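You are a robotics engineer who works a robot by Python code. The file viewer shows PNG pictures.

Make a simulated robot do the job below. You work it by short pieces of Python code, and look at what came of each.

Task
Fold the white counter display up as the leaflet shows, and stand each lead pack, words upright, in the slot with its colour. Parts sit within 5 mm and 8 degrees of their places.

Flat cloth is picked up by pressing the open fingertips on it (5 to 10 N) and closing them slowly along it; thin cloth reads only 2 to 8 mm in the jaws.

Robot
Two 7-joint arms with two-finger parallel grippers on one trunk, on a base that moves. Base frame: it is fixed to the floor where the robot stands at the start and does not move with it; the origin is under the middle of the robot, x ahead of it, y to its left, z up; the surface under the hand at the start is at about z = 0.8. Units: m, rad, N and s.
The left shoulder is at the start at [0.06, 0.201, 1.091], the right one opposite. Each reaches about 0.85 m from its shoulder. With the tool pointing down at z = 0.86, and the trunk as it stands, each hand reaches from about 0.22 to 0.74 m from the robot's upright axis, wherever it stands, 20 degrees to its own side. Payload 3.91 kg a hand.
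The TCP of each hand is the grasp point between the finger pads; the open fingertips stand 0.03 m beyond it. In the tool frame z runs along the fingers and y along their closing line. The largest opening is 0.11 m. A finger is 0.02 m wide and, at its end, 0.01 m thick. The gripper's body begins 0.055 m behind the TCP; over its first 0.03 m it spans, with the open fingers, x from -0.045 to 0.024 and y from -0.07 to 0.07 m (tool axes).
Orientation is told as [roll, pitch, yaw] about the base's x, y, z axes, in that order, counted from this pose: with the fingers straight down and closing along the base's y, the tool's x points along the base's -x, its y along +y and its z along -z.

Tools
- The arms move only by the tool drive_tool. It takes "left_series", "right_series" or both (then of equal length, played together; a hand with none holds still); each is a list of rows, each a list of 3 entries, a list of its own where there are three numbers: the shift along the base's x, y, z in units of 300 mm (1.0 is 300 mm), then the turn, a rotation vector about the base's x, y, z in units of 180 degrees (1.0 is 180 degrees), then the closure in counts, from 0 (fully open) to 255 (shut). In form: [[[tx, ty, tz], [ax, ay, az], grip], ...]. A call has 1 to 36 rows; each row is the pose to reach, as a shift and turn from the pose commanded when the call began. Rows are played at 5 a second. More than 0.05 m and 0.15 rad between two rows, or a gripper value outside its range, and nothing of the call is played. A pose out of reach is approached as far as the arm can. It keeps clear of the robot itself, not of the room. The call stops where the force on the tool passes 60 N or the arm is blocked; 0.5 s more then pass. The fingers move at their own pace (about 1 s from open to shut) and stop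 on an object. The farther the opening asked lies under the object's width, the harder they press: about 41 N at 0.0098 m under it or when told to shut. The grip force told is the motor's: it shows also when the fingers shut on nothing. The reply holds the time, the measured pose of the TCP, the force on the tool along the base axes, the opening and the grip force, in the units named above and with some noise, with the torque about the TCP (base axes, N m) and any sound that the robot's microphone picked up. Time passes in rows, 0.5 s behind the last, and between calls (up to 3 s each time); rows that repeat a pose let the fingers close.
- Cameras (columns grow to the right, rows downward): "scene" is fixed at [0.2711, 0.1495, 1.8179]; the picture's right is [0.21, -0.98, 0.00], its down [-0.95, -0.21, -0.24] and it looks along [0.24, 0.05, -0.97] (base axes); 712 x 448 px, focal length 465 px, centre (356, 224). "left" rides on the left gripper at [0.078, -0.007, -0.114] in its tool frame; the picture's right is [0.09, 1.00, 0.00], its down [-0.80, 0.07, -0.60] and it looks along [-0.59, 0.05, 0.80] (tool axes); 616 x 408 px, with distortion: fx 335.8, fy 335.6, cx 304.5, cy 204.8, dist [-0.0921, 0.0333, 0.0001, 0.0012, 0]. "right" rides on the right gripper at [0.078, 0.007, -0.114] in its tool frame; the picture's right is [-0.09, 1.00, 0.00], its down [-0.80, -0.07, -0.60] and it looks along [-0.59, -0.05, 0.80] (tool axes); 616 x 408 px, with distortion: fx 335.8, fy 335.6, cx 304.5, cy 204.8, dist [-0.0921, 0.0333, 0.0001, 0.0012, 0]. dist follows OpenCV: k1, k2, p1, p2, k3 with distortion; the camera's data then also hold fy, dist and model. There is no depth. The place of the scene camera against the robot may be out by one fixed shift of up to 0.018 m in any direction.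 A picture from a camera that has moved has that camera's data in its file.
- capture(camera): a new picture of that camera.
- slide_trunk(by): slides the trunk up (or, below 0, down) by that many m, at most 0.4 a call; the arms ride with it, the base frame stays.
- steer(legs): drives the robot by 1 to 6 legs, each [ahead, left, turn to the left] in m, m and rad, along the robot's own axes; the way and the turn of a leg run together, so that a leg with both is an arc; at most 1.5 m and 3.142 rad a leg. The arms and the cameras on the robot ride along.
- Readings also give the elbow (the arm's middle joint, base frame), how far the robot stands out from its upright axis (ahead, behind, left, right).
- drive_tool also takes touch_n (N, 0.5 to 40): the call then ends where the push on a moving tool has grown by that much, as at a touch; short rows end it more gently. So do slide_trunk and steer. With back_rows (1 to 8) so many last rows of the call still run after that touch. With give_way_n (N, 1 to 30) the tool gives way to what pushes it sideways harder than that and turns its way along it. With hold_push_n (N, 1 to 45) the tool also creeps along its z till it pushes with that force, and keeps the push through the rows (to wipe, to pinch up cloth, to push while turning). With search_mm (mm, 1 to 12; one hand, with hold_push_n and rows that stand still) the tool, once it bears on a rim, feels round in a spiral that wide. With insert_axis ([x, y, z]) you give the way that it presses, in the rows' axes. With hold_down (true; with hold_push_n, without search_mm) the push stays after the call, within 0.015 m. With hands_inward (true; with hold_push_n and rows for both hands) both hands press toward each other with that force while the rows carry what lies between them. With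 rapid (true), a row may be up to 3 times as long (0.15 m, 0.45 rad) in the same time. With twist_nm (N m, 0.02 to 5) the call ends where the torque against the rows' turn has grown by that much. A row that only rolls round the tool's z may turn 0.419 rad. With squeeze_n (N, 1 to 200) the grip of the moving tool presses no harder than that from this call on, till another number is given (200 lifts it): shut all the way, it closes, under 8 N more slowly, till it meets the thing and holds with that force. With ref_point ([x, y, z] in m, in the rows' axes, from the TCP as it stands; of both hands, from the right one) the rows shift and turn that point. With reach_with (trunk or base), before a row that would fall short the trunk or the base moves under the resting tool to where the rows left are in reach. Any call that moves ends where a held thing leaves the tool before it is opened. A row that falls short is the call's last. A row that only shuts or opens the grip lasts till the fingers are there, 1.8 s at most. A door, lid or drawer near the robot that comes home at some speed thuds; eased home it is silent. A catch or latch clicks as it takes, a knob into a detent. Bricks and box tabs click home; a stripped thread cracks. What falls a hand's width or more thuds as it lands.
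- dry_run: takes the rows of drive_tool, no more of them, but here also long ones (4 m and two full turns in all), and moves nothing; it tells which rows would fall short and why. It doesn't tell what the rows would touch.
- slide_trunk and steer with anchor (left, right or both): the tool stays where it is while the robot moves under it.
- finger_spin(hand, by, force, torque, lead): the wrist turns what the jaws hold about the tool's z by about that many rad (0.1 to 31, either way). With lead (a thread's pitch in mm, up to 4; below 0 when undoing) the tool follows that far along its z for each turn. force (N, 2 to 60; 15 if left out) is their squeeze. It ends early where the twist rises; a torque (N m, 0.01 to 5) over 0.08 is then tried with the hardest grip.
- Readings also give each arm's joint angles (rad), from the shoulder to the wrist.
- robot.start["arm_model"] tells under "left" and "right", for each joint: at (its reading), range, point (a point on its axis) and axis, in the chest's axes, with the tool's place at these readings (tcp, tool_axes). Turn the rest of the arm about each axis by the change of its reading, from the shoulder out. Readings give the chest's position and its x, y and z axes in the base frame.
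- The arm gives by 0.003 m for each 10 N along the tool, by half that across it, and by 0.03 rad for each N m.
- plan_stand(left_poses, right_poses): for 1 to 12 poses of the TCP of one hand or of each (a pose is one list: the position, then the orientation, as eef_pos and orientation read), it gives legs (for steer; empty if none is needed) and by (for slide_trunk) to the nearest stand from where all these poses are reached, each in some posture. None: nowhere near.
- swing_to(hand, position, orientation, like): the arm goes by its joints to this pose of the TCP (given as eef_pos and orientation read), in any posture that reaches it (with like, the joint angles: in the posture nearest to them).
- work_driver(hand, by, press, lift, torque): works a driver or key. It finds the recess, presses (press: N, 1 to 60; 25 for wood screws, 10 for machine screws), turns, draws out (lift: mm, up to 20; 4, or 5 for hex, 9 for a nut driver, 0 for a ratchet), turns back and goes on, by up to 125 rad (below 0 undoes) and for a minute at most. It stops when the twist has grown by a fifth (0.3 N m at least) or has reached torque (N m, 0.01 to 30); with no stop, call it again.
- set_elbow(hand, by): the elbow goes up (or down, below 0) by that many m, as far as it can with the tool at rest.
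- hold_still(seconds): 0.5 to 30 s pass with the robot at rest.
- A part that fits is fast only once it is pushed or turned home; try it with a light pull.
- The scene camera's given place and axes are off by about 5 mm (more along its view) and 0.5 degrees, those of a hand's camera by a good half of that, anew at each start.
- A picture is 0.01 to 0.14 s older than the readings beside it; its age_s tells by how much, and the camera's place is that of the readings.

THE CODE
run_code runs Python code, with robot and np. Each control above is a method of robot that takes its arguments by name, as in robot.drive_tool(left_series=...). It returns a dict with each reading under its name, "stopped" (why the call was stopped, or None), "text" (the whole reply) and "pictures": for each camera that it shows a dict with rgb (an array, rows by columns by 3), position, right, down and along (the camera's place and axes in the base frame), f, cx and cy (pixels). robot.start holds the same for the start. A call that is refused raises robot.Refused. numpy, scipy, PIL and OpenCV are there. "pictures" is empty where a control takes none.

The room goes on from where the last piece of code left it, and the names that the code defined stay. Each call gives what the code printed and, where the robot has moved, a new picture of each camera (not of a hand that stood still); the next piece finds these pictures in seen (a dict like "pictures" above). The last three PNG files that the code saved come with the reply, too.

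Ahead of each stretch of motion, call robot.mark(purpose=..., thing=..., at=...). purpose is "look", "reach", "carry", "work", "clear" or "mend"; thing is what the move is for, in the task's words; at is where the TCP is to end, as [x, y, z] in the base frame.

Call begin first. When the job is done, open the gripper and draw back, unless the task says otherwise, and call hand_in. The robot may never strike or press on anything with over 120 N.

Request:
begin()

```text
The code runs in /workdir/runs/start0.
time_s: 0.0
left_eef_pos: [0.3669, 0.3466, 1.0646]
left_orientation: [0.0, 0.002, -0.002]
left_contact_force: [-0.2, -0.5, 0.0]
left_torque: [0.01, 0.0, -0.02]
left_opening: 0.11
left_grasp_force: 0.1
left_joint angles: [0.209, 0.075, -0.026, 1.885, -0.377, 1.126, -0.082]
left_elbow: [0.0833, 0.321, 1.4067]
right_eef_pos: [0.4443, 0.028, 1.0878]
right_orientation: [-0.003, 0.003, 0.0]
right_contact_force: [-0.1, 0.3, -0.1]
right_torque: [0.02, 0.01, -0.01]
right_opening: 0.11
right_grasp_force: 0.0
right_joint angles: [-0.733, 0.663, -0.145, 1.435, -0.206, 1.26, 0.693]
right_elbow: [0.2138, -0.162, 1.3884]
trunk travel left (down, up): [-0.535, 0.055]
robot x, y, heading: [-0.003, 0.0003, -0.003]
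stands out: [0.497, 0.287, 0.416, 0.298]
chest position: [0.0015, 0.0003, 1.0905]
chest axes: [[1.0, 0.0, -0.0015], [0.0, 1.0, -0.0009], [0.0015, 0.0009, 1.0]]
at 0 s; pictures: scene, right, left
```

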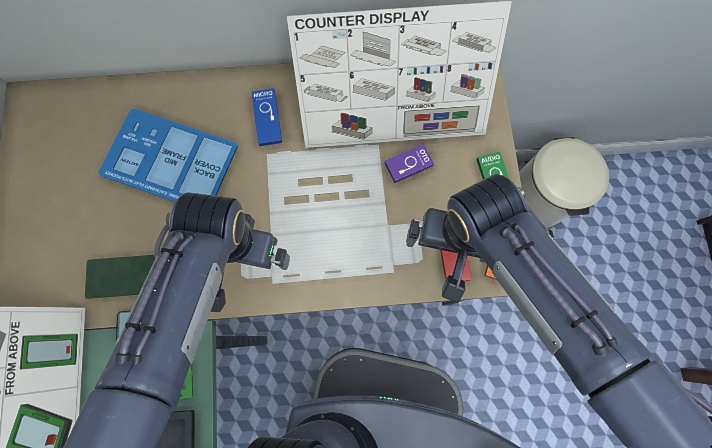

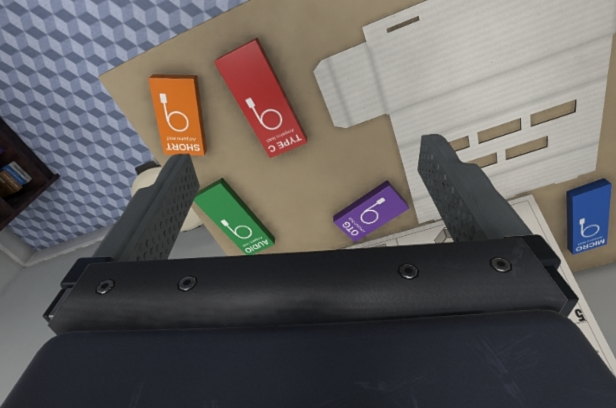

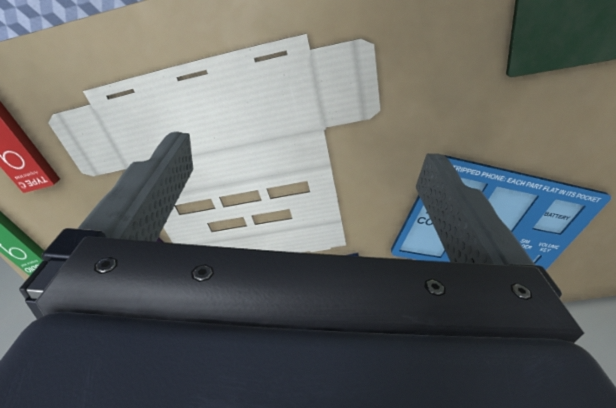

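```python
from PIL import Image
import cv2, os
print(robot.start.keys())
P=robot.start['pictures']
for k,v in P.items():
    print(k,{a:(b if a!='rgb' else b.shape) for a,b in v.items()})
def grab(cam,n=6):
    L=[robot.capture(camera=cam) for i in range(n)]
    p=dict(L[-1]['pictures'][cam])
    p['rgb']=np.mean([l['pictures'][cam]['rgb'].astype(float) for l in L],axis=0).round().astype(np.uint8)
    return p
S0=grab('scene',10)
def crop(p,box,s,name):
    im=Image.fromarray(p['rgb']).crop(box)
    im=im.resize((int(im.width*s),int(im.height*s)),Image.LANCZOS); im.save(name)
crop(S0,(280,0,520,155),6,'a.png')
crop(S0,(230,135,530,310),5,'b.png')
print(robot.start['arm_model'])
```

```text
dict_keys(['stopped', 'text', 'time_s', 'left_eef_pos', 'left_orientation', 'left_contact_force', 'left_torque', 'left_opening', 'left_grasp_force', 'left_joint angles', 'left_elbow', 'right_eef_pos', 'right_orientation', 'right_contact_force', 'right_torque', 'right_opening', 'right_grasp_force', 'right_joint angles', 'right_elbow', 'trunk travel left (down, up)', 'robot x, y, heading', 'stands out', 'chest position', 'chest axes', 'pictures', 'arm_model'])
scene {'position': array([0.2711, 0.1495, 1.8179]), 'right': array([ 0.2147, -0.9767,  0.    ]), 'down': array([-0.9476, -0.2083, -0.242 ]), 'along': array([ 0.2364,  0.052 , -0.9703]), 'f': 464.8, 'cx': 356.0, 'cy': 224.0, 'age_s': 0.089, 'rgb': (448, 712, 3)}
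right {'position': array([0.3676, 0.0355, 1.2017]), 'right': array([ 8.810e-02,  9.961e-01, -3.000e-04]), 'down': array([ 0.8017, -0.0706,  0.5936]), 'along': array([ 0.5912, -0.0525, -0.8048]), 'f': 335.8, 'cx': 304.5, 'cy': 204.8, 'fy': 335.6, 'dist': array([-0.0921,  0.0333,  0.0001,  0.0012,  0.    ]), 'model': 'radial', 'age_s': 0.03, 'rgb': (408, 616, 3)}
left {'position': array([0.2905, 0.3397, 1.1792]), 'right': array([-8.690e-02,  9.962e-01, -9.000e-04]), 'down': array([0.8014, 0.0704, 0.594 ]), 'along': array([ 0.5918,  0.0509, -0.8045]), 'f': 335.8, 'cx': 304.5, 'cy': 204.8, 'fy': 335.6, 'dist': array([-0.0921,  0.0333,  0.0001,  0.0012,  0.    ]), 'model': 'radial', 'age_s': 0.034, 'rgb': (408, 616, 3)}
{'left': {'at': [0.20926, 0.07522, -0.02601, 1.88461, -0.37612, 1.12521, -0.08133], 'range': [[-2.25147, 2.25147], [-1.46608, 2.05949], [-2.56563, 2.56563], [0.03491, 2.6529], [-2.86234, 2.86234], [-2.00713, 2.00713], [-3.00197, 3.00197]], 'point': [[0.0585, 0.1454, -0.1507], [0.0583, 0.2004, 0.0005], [0.0656, 0.2365, 0.095], [0.0827, 0.3207, 0.3155], [0.1726, 0.328, 0.2726], [0.3636, 0.3436, 0.1816], [0.3637, 0.3437, 0.1116]], 'axis': [[-0.0014, 0.342, 0.9397], [-0.2073, 0.9192, -0.3349], [-0.0721, -0.3557, -0.9318], [-0.2326, 0.9145, -0.3311], [-0.9003, -0.0737, 0.429], [-0.0812, 0.9967, 0.0008], [-0.0021, -0.001, 1.0]], 'slides': [False, False, False, False, False, False, False], 'tcp': [0.364, 0.3438, -0.0234], 'tool_axes': [[-1.0, 0.0, -0.0021], [0.0, 1.0, 0.001], [0.0021, 0.001, -1.0]]}, 'right': {'at': [-0.73374, 0.66253, -0.14539, 1.43379, -0.20612, 1.2603, 0.69377], 'range': [[-2.25147, 2.25147], [-1.46608, 2.05949], [-2.56563, 2.56563], [0.03491, 2.6529], [-2.86234, 2.86234], [-2.00713, 2.00713], [-3.00197, 3.00197]], 'point': [[0.0586, -0.1471, -0.151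], [0.0583, -0.2024, 0.0001], [0.1045, -0.1907, 0.0896], [0.2123, -0.1633, 0.2985], [0.2854, -0.1025, 0.2682], [0.4409, 0.0267, 0.2038], [0.4411, 0.0268, 0.1338]], 'axis': [[0.0014, 0.3438, -0.9391], [-0.6701, 0.6974, 0.2543], [0.4555, 0.1158, 0.8827], [-0.5781, 0.7925, 0.1943], [0.7329, 0.609, -0.3034], [-0.6393, 0.769, -0.0007], [0.0021, 0.0009, -1.0]], 'slides': [False, False, False, False, False, False, False], 'tcp': [0.4414, 0.0269, -0.0012], 'tool_axes': [[-1.0, 0.0002, -0.0021], [0.0002, 1.0, 0.0008], [0.0021, 0.0009, -1.0]]}}
at 0 s; pictures: a.png, b.png
```

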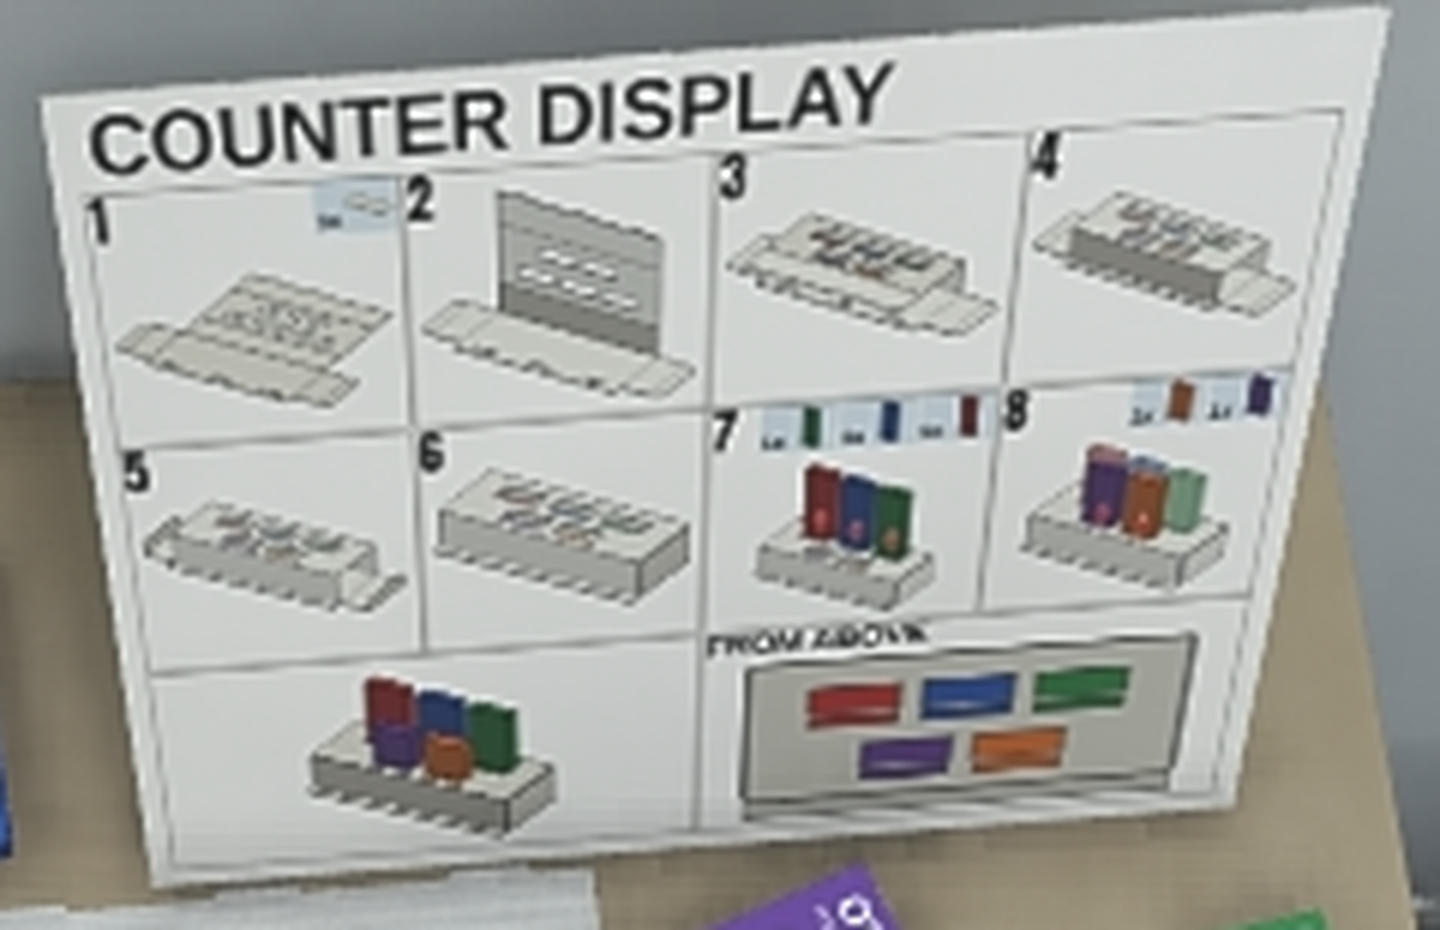

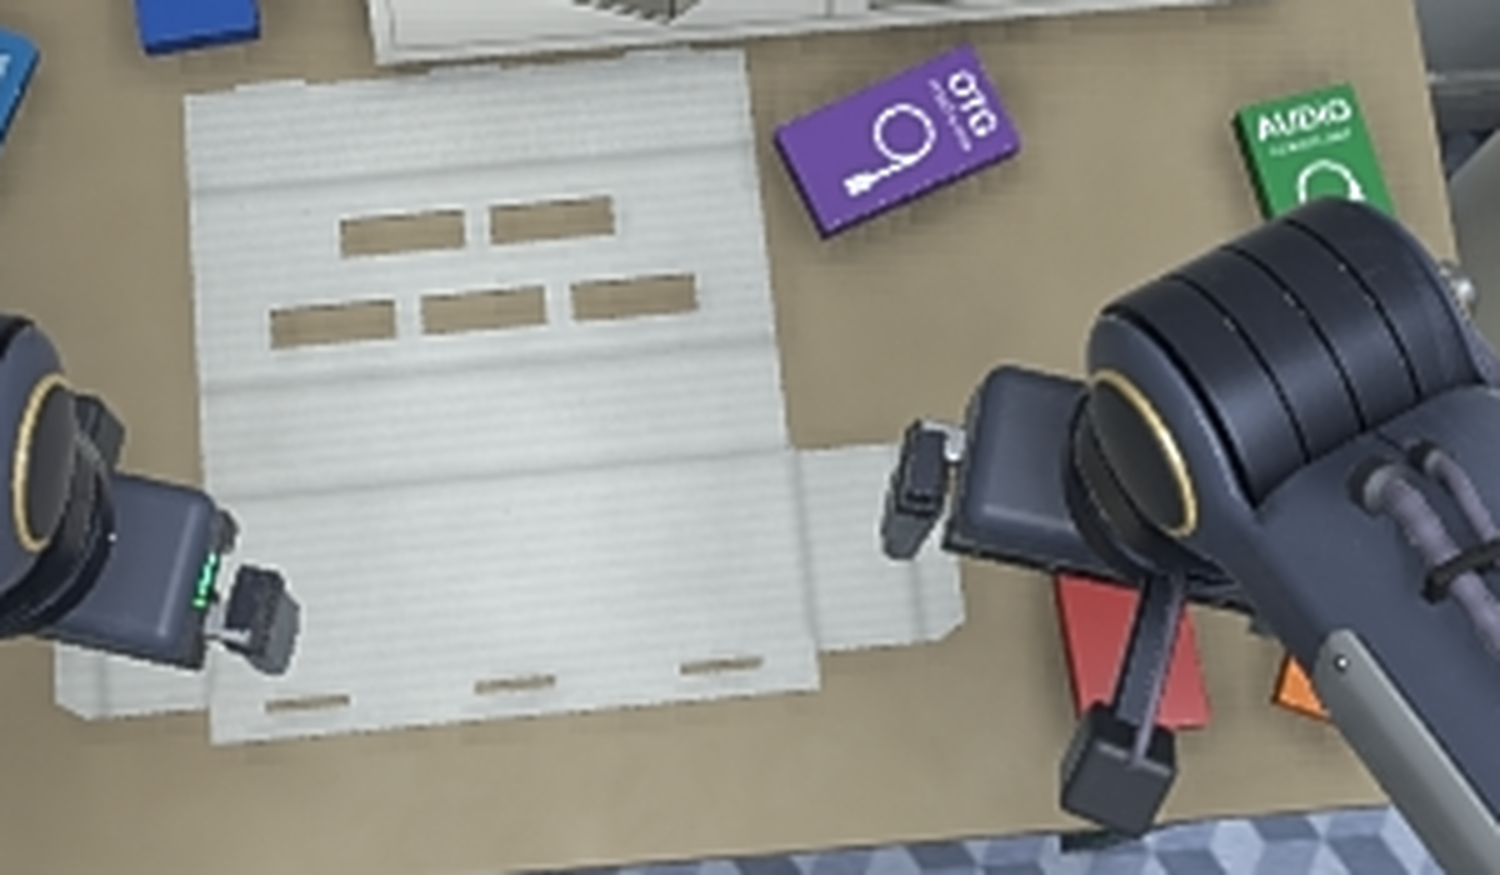

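```python
S0=grab('scene',30)
crop(S0,(292,25,402,110),13,'a.png')
crop(S0,(395,15,505,105),13,'b.png')
L0=grab('left',10); R0=grab('right',10)
crop(L0,(30,20,400,270),4,'c.png')
```

```text
at 0 s; pictures: a.png, b.png, c.png
```

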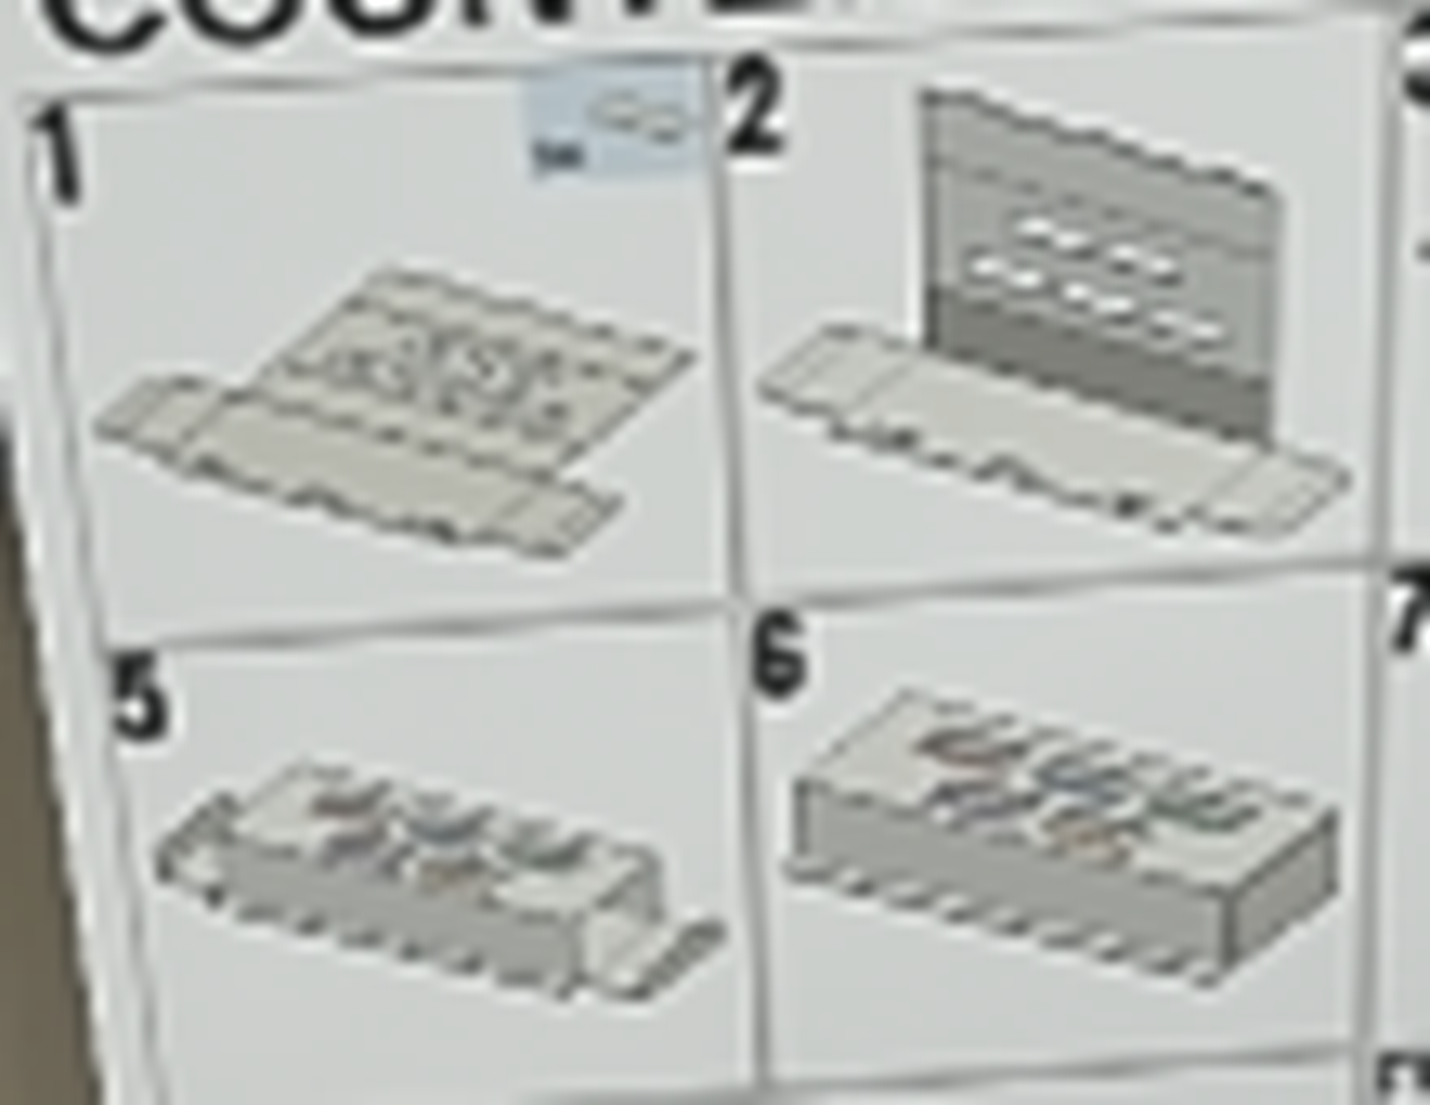

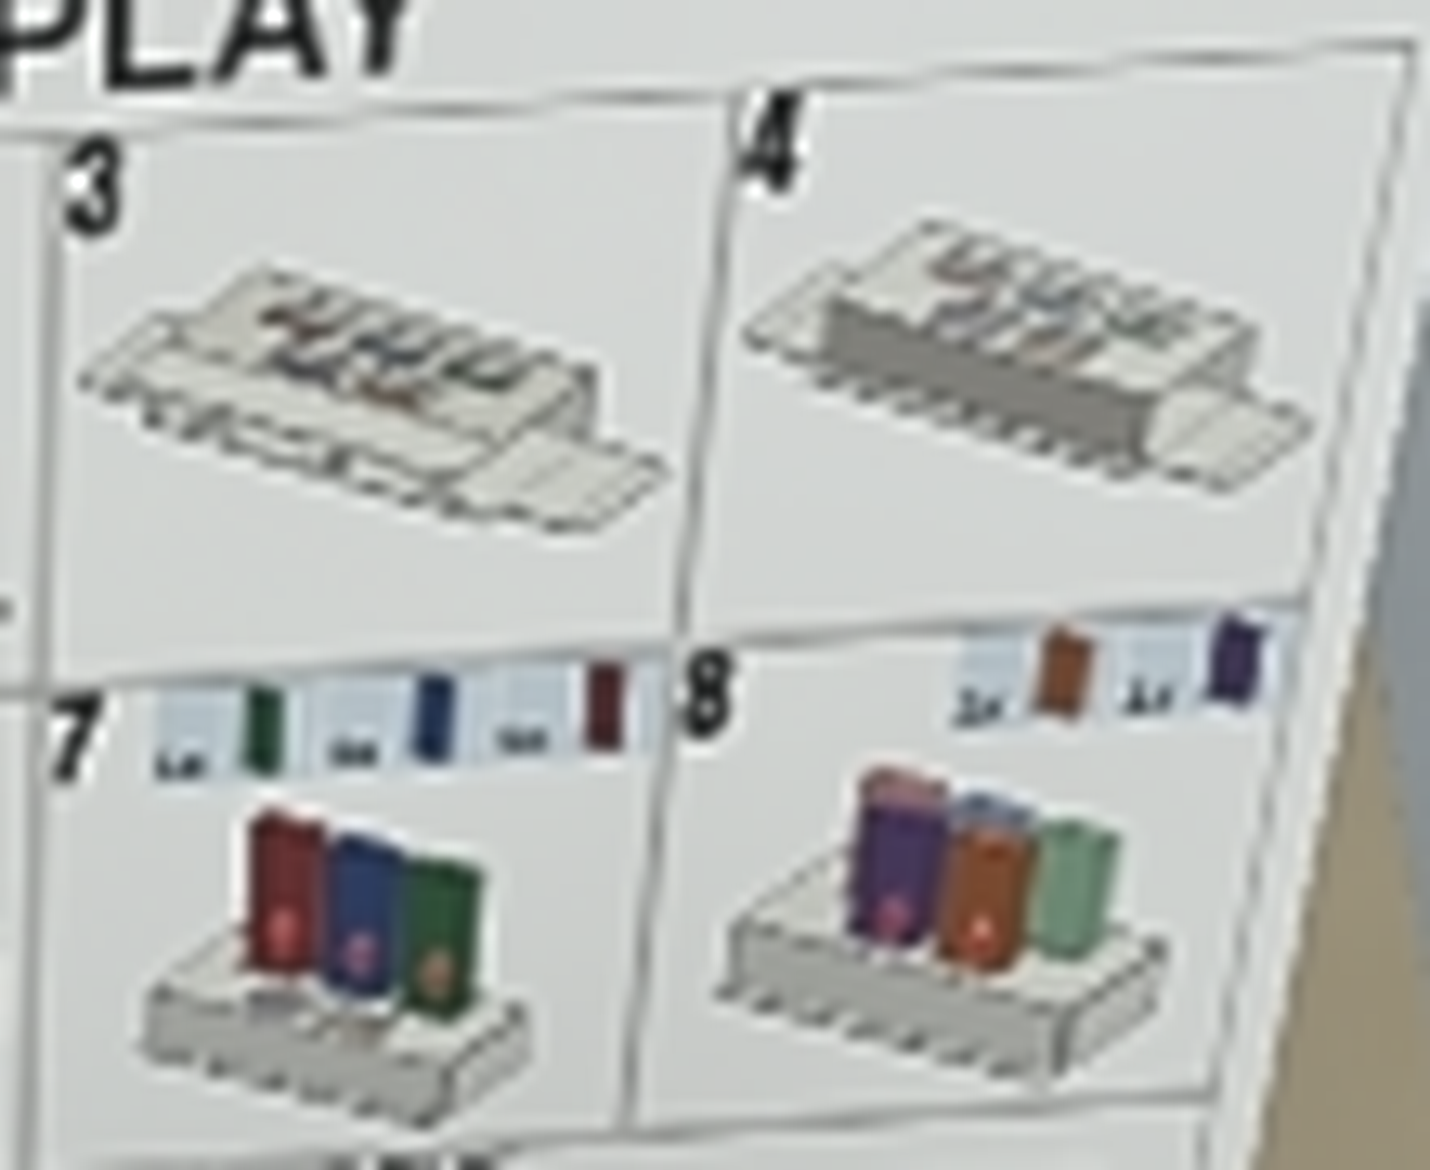

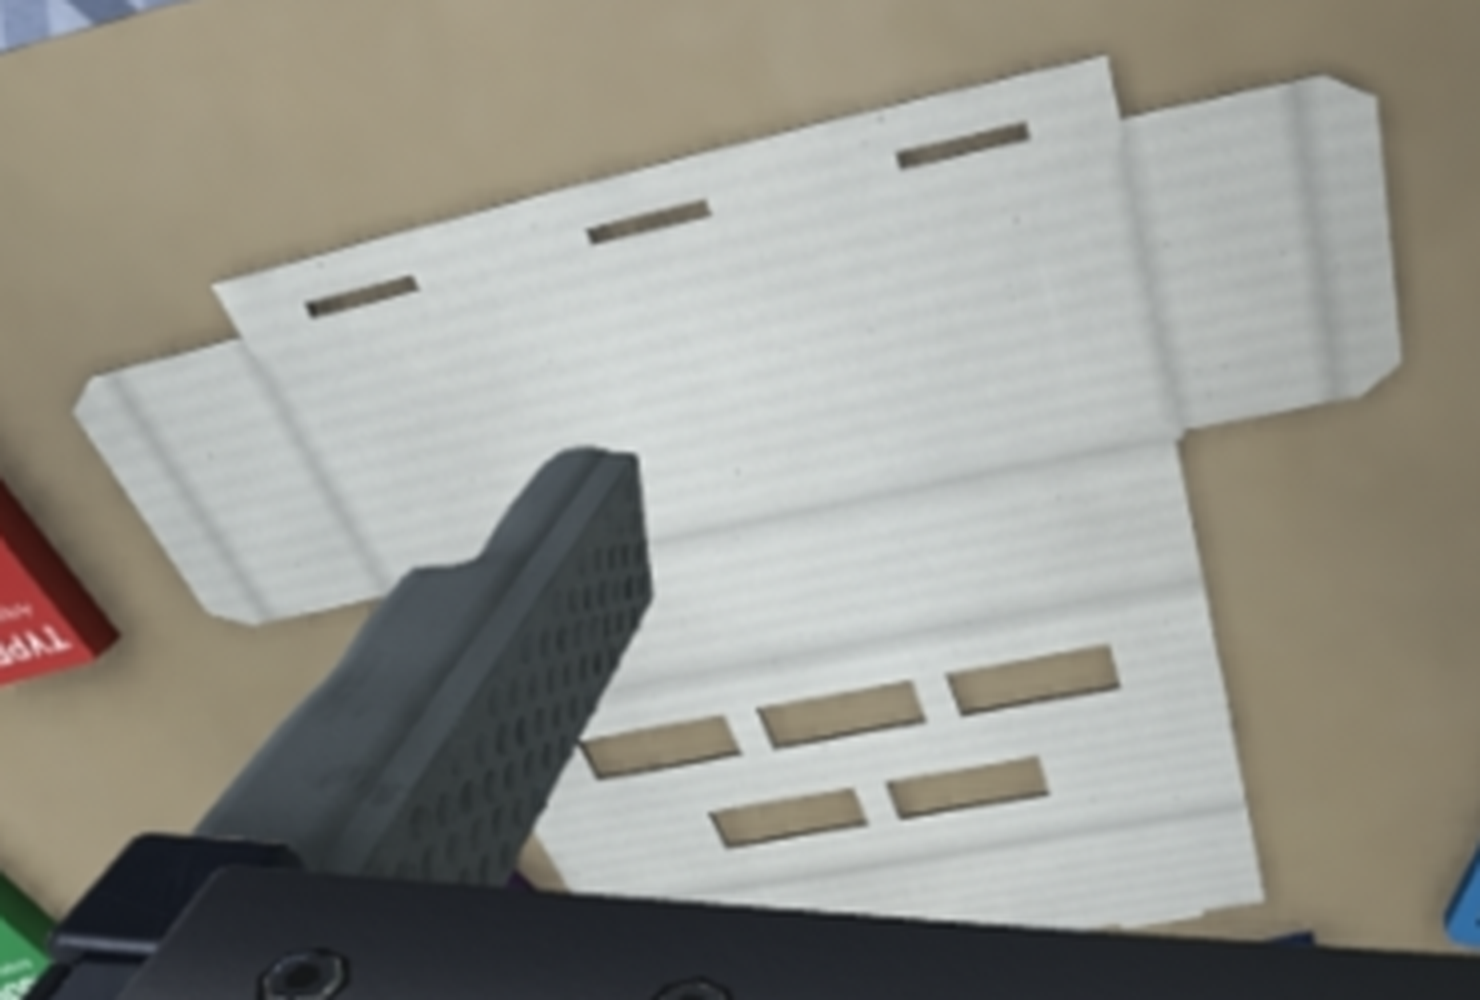

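```python
from scipy.spatial.transform import Rotation as Rot
from scipy.optimize import least_squares
np.set_printoptions(precision=4,suppress=True,linewidth=160)
def Kd(p):
    K=np.array([[p['f'],0,p['cx']],[0,p.get('fy',p['f']),p['cy']],[0,0,1.]])
    return K,np.array(p.get('dist',np.zeros(5)),float)
def Rc(p): return np.array([p['right'],p['down'],p['along']],float)
def proj(p,X):
    X=np.atleast_2d(np.array(X,float)); c=(X-p['position'])@Rc(p).T
    K,d=Kd(p); x=c[:,0]/c[:,2]; y=c[:,1]/c[:,2]; r2=x*x+y*y
    k=1+d[0]*r2+d[1]*r2**2+d[4]*r2**3
    xd=x*k+2*d[2]*x*y+d[3]*(r2+2*x*x); yd=y*k+d[2]*(r2+2*y*y)+2*d[3]*x*y
    o=np.stack([K[0,0]*xd+K[0,2],K[1,1]*yd+K[1,2]],1); o[c[:,2]<=0]=-1e4
    return o
def ray(p,uv):
    K,d=Kd(p); n=cv2.undistortPointsIter(np.array(uv,float).reshape(-1,1,2),K,d,None,None,(3,50,1e-9)).reshape(-1,2)
    r=np.c_[n,np.ones(len(n))]@Rc(p); return r/np.linalg.norm(r,axis=1)[:,None]
def bp(p,uv,z):
    r=ray(p,uv); t=(z-p['position'][2])/r[:,2]; return np.squeeze(p['position']+r*t[:,None])
def tri(obs):
    A=np.zeros((3,3));b=np.zeros(3)
    for p,uv in obs:
        r=ray(p,uv)[0]; M=np.eye(3)-np.outer(r,r); A+=M; b+=M@p['position']
    X=np.linalg.solve(A,b)
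    return X,[float(np.linalg.norm(np.cross(X-p['position'],ray(p,uv)[0]))) for p,uv in obs]
def ortho(p,z,x0,x1,y0,y1,res=0.0005,name=None,grid=0.05):
    xs=np.arange(x1,x0,-res); ys=np.arange(y1,y0,-res)
    XX,YY=np.meshgrid(xs,ys,indexing='ij')
    uv=proj(p,np.c_[XX.ravel(),YY.ravel(),np.full(XX.size,z)]).astype(np.float32)
    im=cv2.remap(p['rgb'],uv[:,0].reshape(XX.shape),uv[:,1].reshape(XX.shape),cv2.INTER_CUBIC)
    if grid:
        for x in np.arange(np.ceil(x0/grid)*grid,x1,grid):
            r=int(round((x1-x)/res)); im[r:r+1,::4]=(255,0,0); cv2.putText(im,'%.2f'%x,(2,r-2),0,0.45,(255,255,0),1)
        for y in np.arange(np.ceil(y0/grid)*grid,y1,grid):
            c=int(round((y1-y)/res)); im[::4,c:c+1]=(255,0,0); cv2.putText(im,'%.2f'%y,(c+2,12),0,0.45,(255,255,0),1)
    if name: Image.fromarray(im).save(name)
    return im
# correspondences
print(tri([(L0,(30+213/4-.5,20+286/4-.5)),(R0,(362,26)),(S0,(230+819/5-.5,135+688/5-.5))]))
print(tri([(L0,(30+213/4-.5,20+286/4-.5)),(R0,(362,26))]))
print(tri([(L0,(30+1107/4-.5,20+56/4-.5)),(S0,(230+212/5-.5,135+744/5-.5))]))
crop(R0,(300,0,616,270),4.5,'c.png')
ortho(S0,0.8,0.25,0.95,-0.25,0.6,0.0006,'a.png')
ortho(L0,0.8,0.3,0.75,0.0,0.55,0.0004,'b.png');
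```

```text
(array([0.4276, 0.0957, 0.8034]), [0.002060508536640783, 0.0035387958400916386, 0.005324774956109112])
(array([0.4272, 0.0925, 0.8014]), [6.600834789434978e-05, 6.600834789447492e-05])
(array([0.3444, 0.3461, 0.8408]), [0.0015996179547911702, 0.0015996179547911643])
at 0 s; pictures: c.png, a.png, b.png
```

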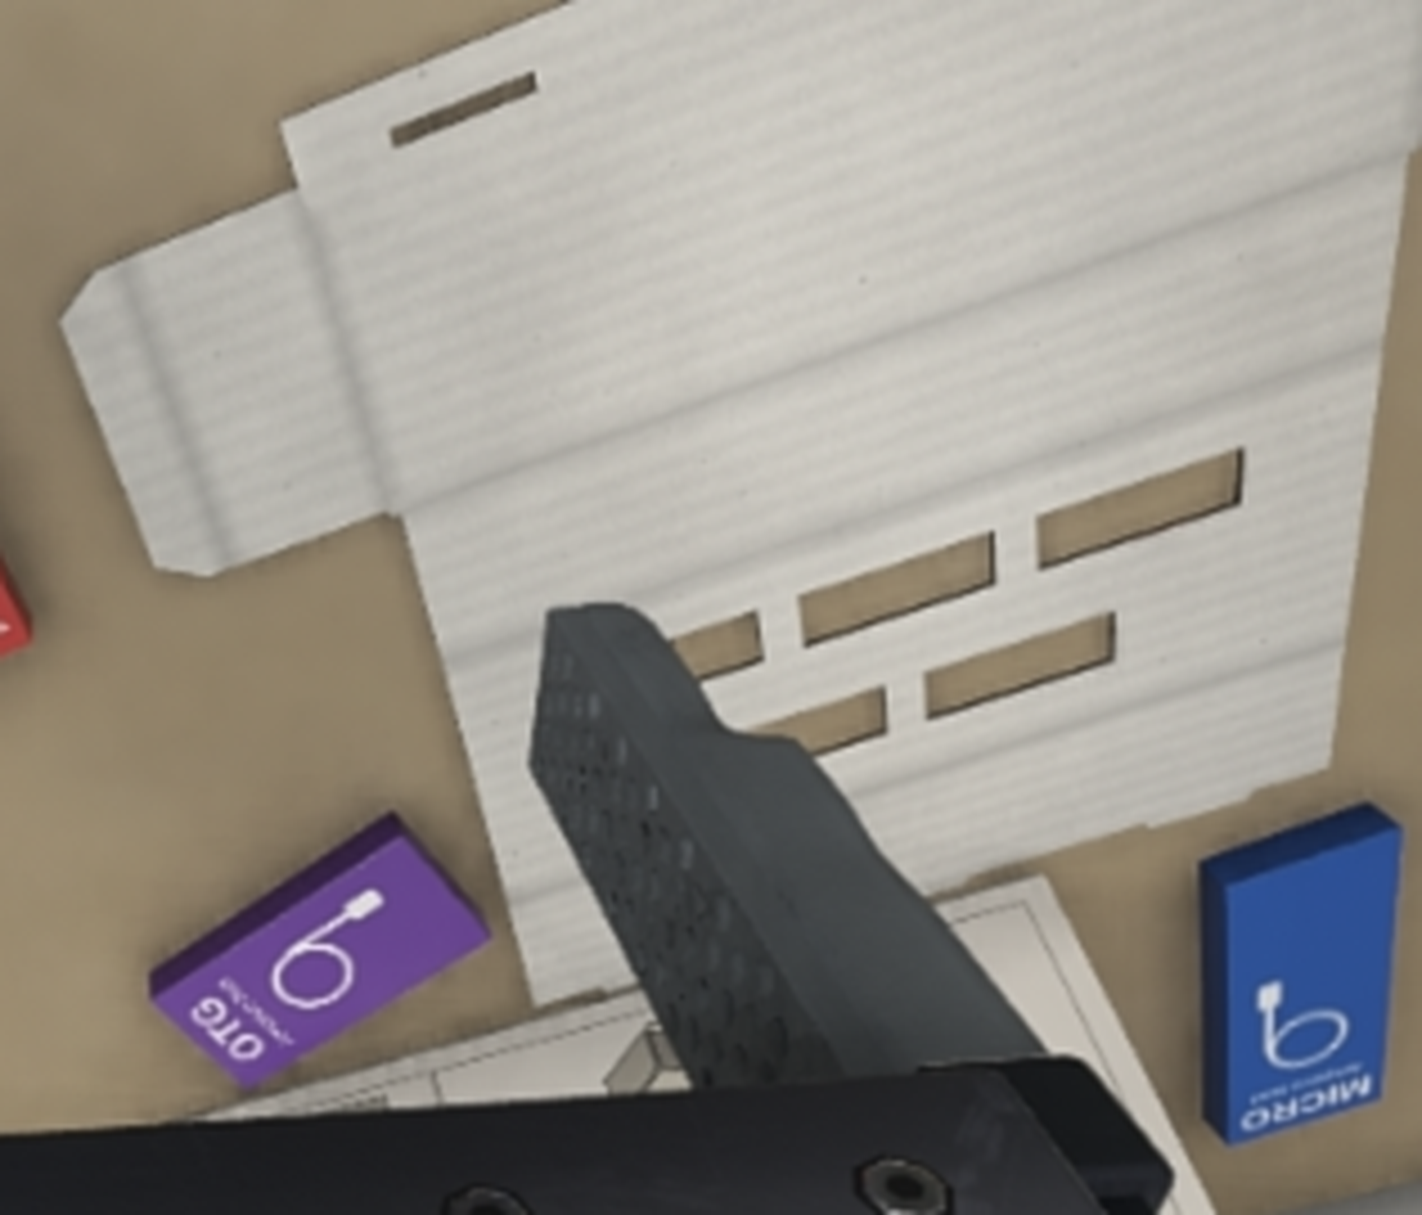

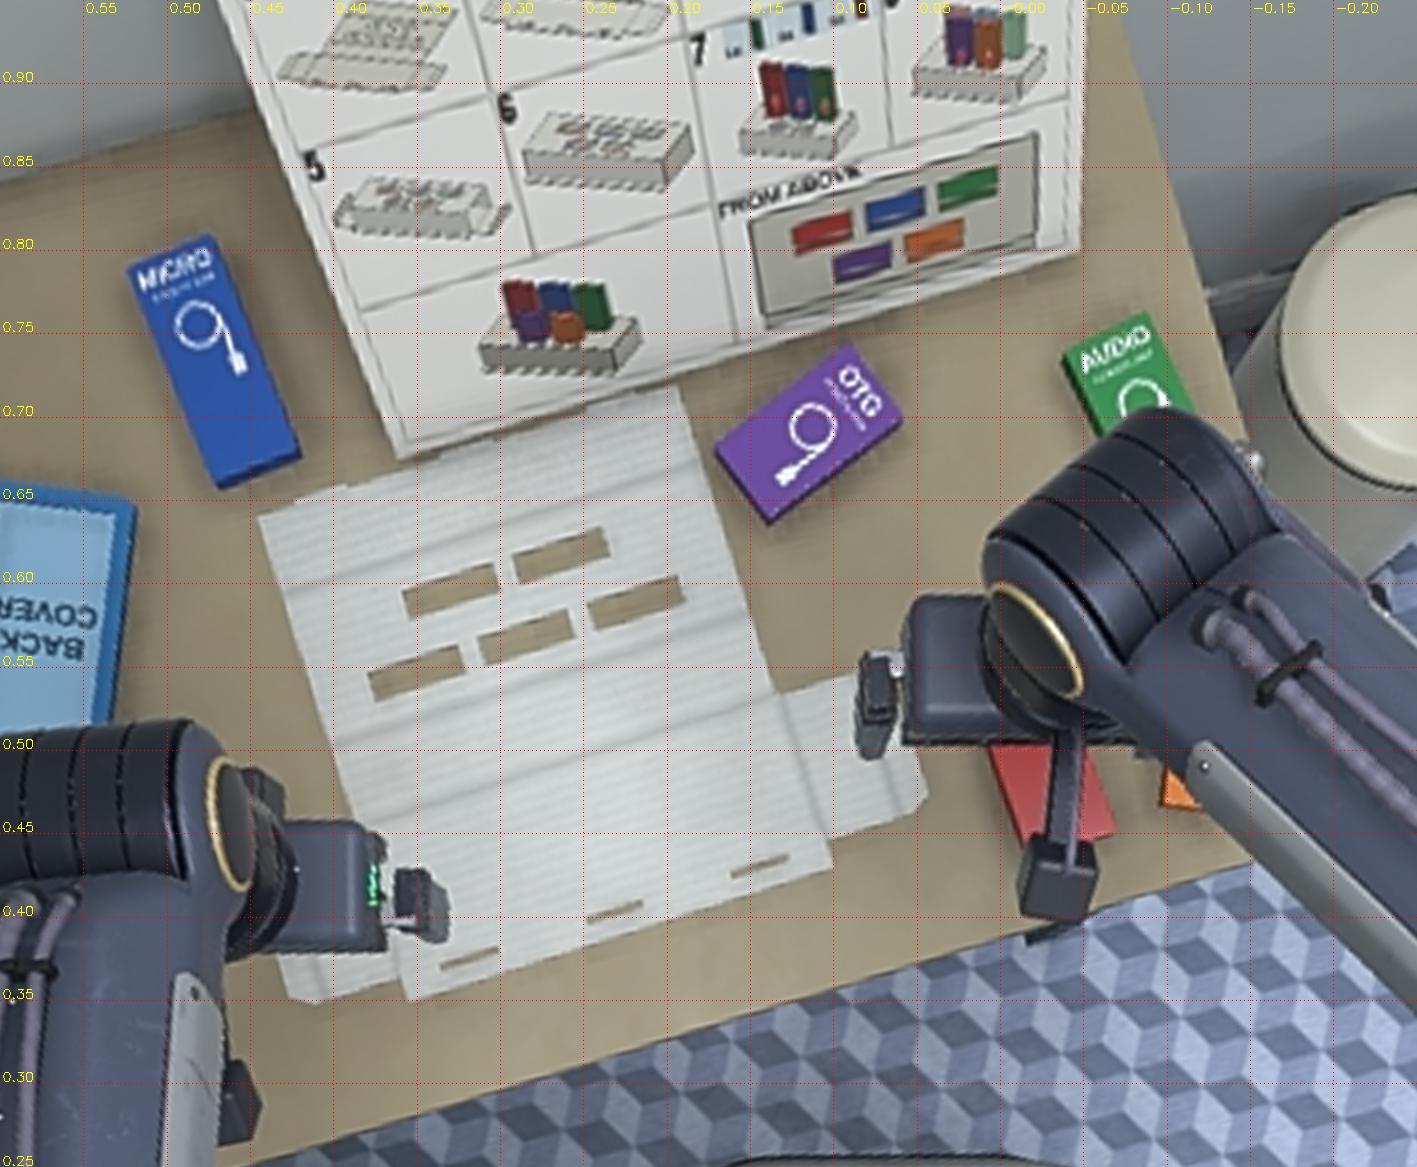

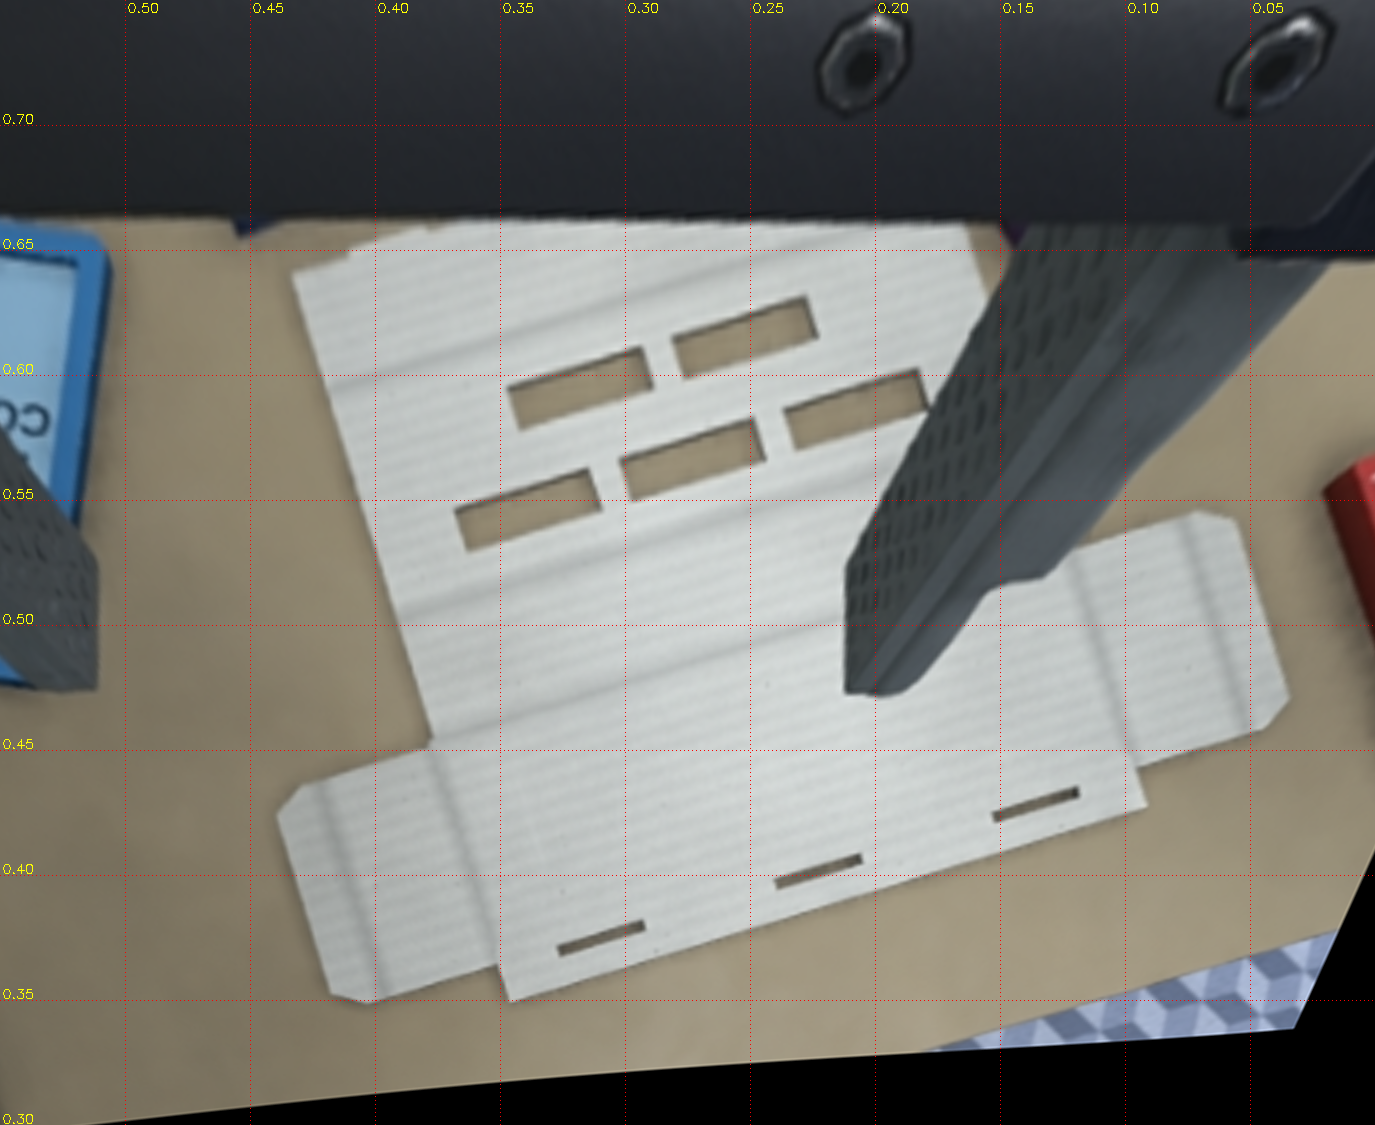

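```python
def Lp(x,y): return (30+x/4-.5,20+y/4-.5)
def Rp(x,y): return (300+x/4.5-.5,y/4.5-.5)
def Sp(x,y): return (230+x/5-.5,135+y/5-.5)
C={'FR':(Lp(212,286),Rp(280,122),Sp(820,688)),
'flapR root f':(Lp(241,339),Rp(298,187),Sp(817,651)),
'flapR tip f0':(Lp(92,379),Rp(95,272),Sp(940,641)),
'flapR tip f':(Lp(73,411),Rp(60,321),Sp(964,622)),
'flapR tip b':(Lp(209,614),Rp(155,567),None),
'flapR tip b0':(Lp(255,626),Rp(208,577),None),
'slitR a':(Lp(305,302),Rp(389,130),None),
'slitR b':(Lp(418,290),Rp(537,90),None),
'slot L bl':(Lp(1110,645),Rp(1244,447),Sp(272,349)),
'slot L fl':(Lp(1120,688),Rp(1241,503),Sp(269,311)),
'slot L br':(Lp(947,675),Rp(1037,516),Sp(397,337)),
'slot M br':(Lp(758,708),Rp(798,596),Sp(424,335)),
'slot M fl':(Lp(925,721),Rp(995,583),Sp(544,286)),
'slot2 L fl':(Lp(1048,794),Rp(1114,660),Sp(340,220)),
'slot2 L br':(Lp(887,782),Rp(924,674),Sp(466,247)),
'slot2 R fl':(Lp(867,824),Rp(886,733),Sp(489,207)),
'far L':(Lp(1265,902),Rp(1329,767),Sp(184,97)),
'root L':(Lp(1176,440),Rp(1407,152),None),
}
for k,(a,b,c) in C.items():
    X,e=tri([(L0,a),(R0,b)])
    print(k,X,round(e[0],4), None if c is None else bp(S0,c,X[2])-X)
print('far R', tri([(R0,Rp(534,1005)),(S0,Sp(745,54))]))
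```

```text
FR [0.4275 0.0922 0.8013] 0.0002 [0.0026 0.0079 0.    ]
flapR root f [0.4429 0.0967 0.8015] 0.0 [ 0.003  0.008 -0.   ]
flapR tip f0 [0.4589 0.0455 0.8014] 0.0002 [0.003  0.0069 0.    ]
flapR tip f [0.47   0.0358 0.8015] 0.0004 [0.0025 0.0079 0.    ]
flapR tip b [0.5409 0.0576 0.8014] 0.0004 None
flapR tip b0 [0.5451 0.0724 0.801 ] 0.0002 None
slitR a [0.4312 0.1187 0.8004] 0.0004 None
slitR b [0.4249 0.1539 0.8013] 0.0001 None
slot L bl [0.5279 0.3633 0.8011] 0.0008 [0.0009 0.0111 0.    ]
slot L fl [0.5442 0.3682 0.8018] 0.0008 [ 0.0016  0.012  -0.    ]
slot L br [0.5446 0.3095 0.8009] 0.0008 [0.002  0.0107 0.    ]
slot M br [0.5645 0.2443 0.8006] 0.0005 [-0.0143  0.0641 -0.    ]
slot M fl [0.5642 0.3023 0.8015] 0.0006 [ 0.0204 -0.0423 -0.    ]
slot2 L fl [0.5921 0.3468 0.8021] 0.0007 [0.0032 0.0123 0.    ]
slot2 L br [0.5931 0.2889 0.8007] 0.0005 [0.0023 0.0105 0.    ]
slot2 R fl [0.6126 0.2815 0.8017] 0.0006 [0.0038 0.0119 0.    ]
far L [0.6371 0.4328 0.8021] 0.0013 [0.0016 0.0125 0.    ]
root L [0.454  0.3765 0.7998] 0.0007 None
far R (array([0.7274, 0.192 , 0.781 ]), [0.0027472498008423536, 0.002747249800842516])
at 0 s; pictures: none, as the robot has not moved
```

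```python
class Fr:
    def __init__(s,o,yaw):
        s.o=np.array(o,float); s.yaw=yaw; s.R=Rot.from_euler('z',yaw).as_matrix()
    def w(s,p): return s.o+np.array(p,float)@s.R.T
    def l(s,P): return (np.array(P,float)-s.o)@s.R
def orthoF(p,F,h,u0,u1,v0,v1,res=0.0003,name=None,grid=0.02):
    us=np.arange(u1,u0,-res); vs=np.arange(v1,v0,-res)
    U,V=np.meshgrid(us,vs,indexing='ij')
    uv=proj(p,F.w(np.c_[U.ravel(),V.ravel(),np.full(U.size,h)])).astype(np.float32)
    im=cv2.remap(p['rgb'],uv[:,0].reshape(U.shape),uv[:,1].reshape(U.shape),cv2.INTER_CUBIC)
    if grid:
        for x in np.arange(np.ceil(u0/grid)*grid,u1,grid):
            r=int(round((u1-x)/res)); im[r:r+1,::5]=(255,0,0); cv2.putText(im,'%d'%round(x*1000),(2,r-2),0,0.45,(255,255,0),1)
        for y in np.arange(np.ceil(v0/grid)*grid,v1,grid):
            c=int(round((v1-y)/res)); im[::5,c:c+1]=(255,0,0); cv2.putText(im,'%d'%round(y*1000),(c+2,12),0,0.45,(255,255,0),1)
    if name: Image.fromarray(im).save(name)
    return im
a=bp(L0,Lp(212,286),0.8015); b=bp(L0,Lp(1107,56),0.8015)
yaw=np.arctan2(-(b-a)[0],(b-a)[1]); print(a,b,np.linalg.norm(a-b),np.degrees(yaw))
m=(a+b)/2
B=Fr([m[0]+0.11*np.cos(yaw),m[1]+0.11*np.sin(yaw),0.8],yaw); print(B.o)
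orthoF(L0,B,0.0015,-0.13,0.22,-0.22,0.22,0.0003,'a.png')
orthoF(R0,B,0.0015,-0.13,0.22,-0.22,0.22,0.0003,'b.png')
orthoF(R0,B,0.015,-0.2,0.4,-0.52,0.22,0.0005,'c.png',grid=0.05);
```

```text
[0.4272 0.0923 0.8015] [0.349  0.3462 0.8015] 0.2656282245399208 17.114183548166704
[0.4932 0.2516 0.8   ]
at 0 s; pictures: a.png, b.png, c.png
```

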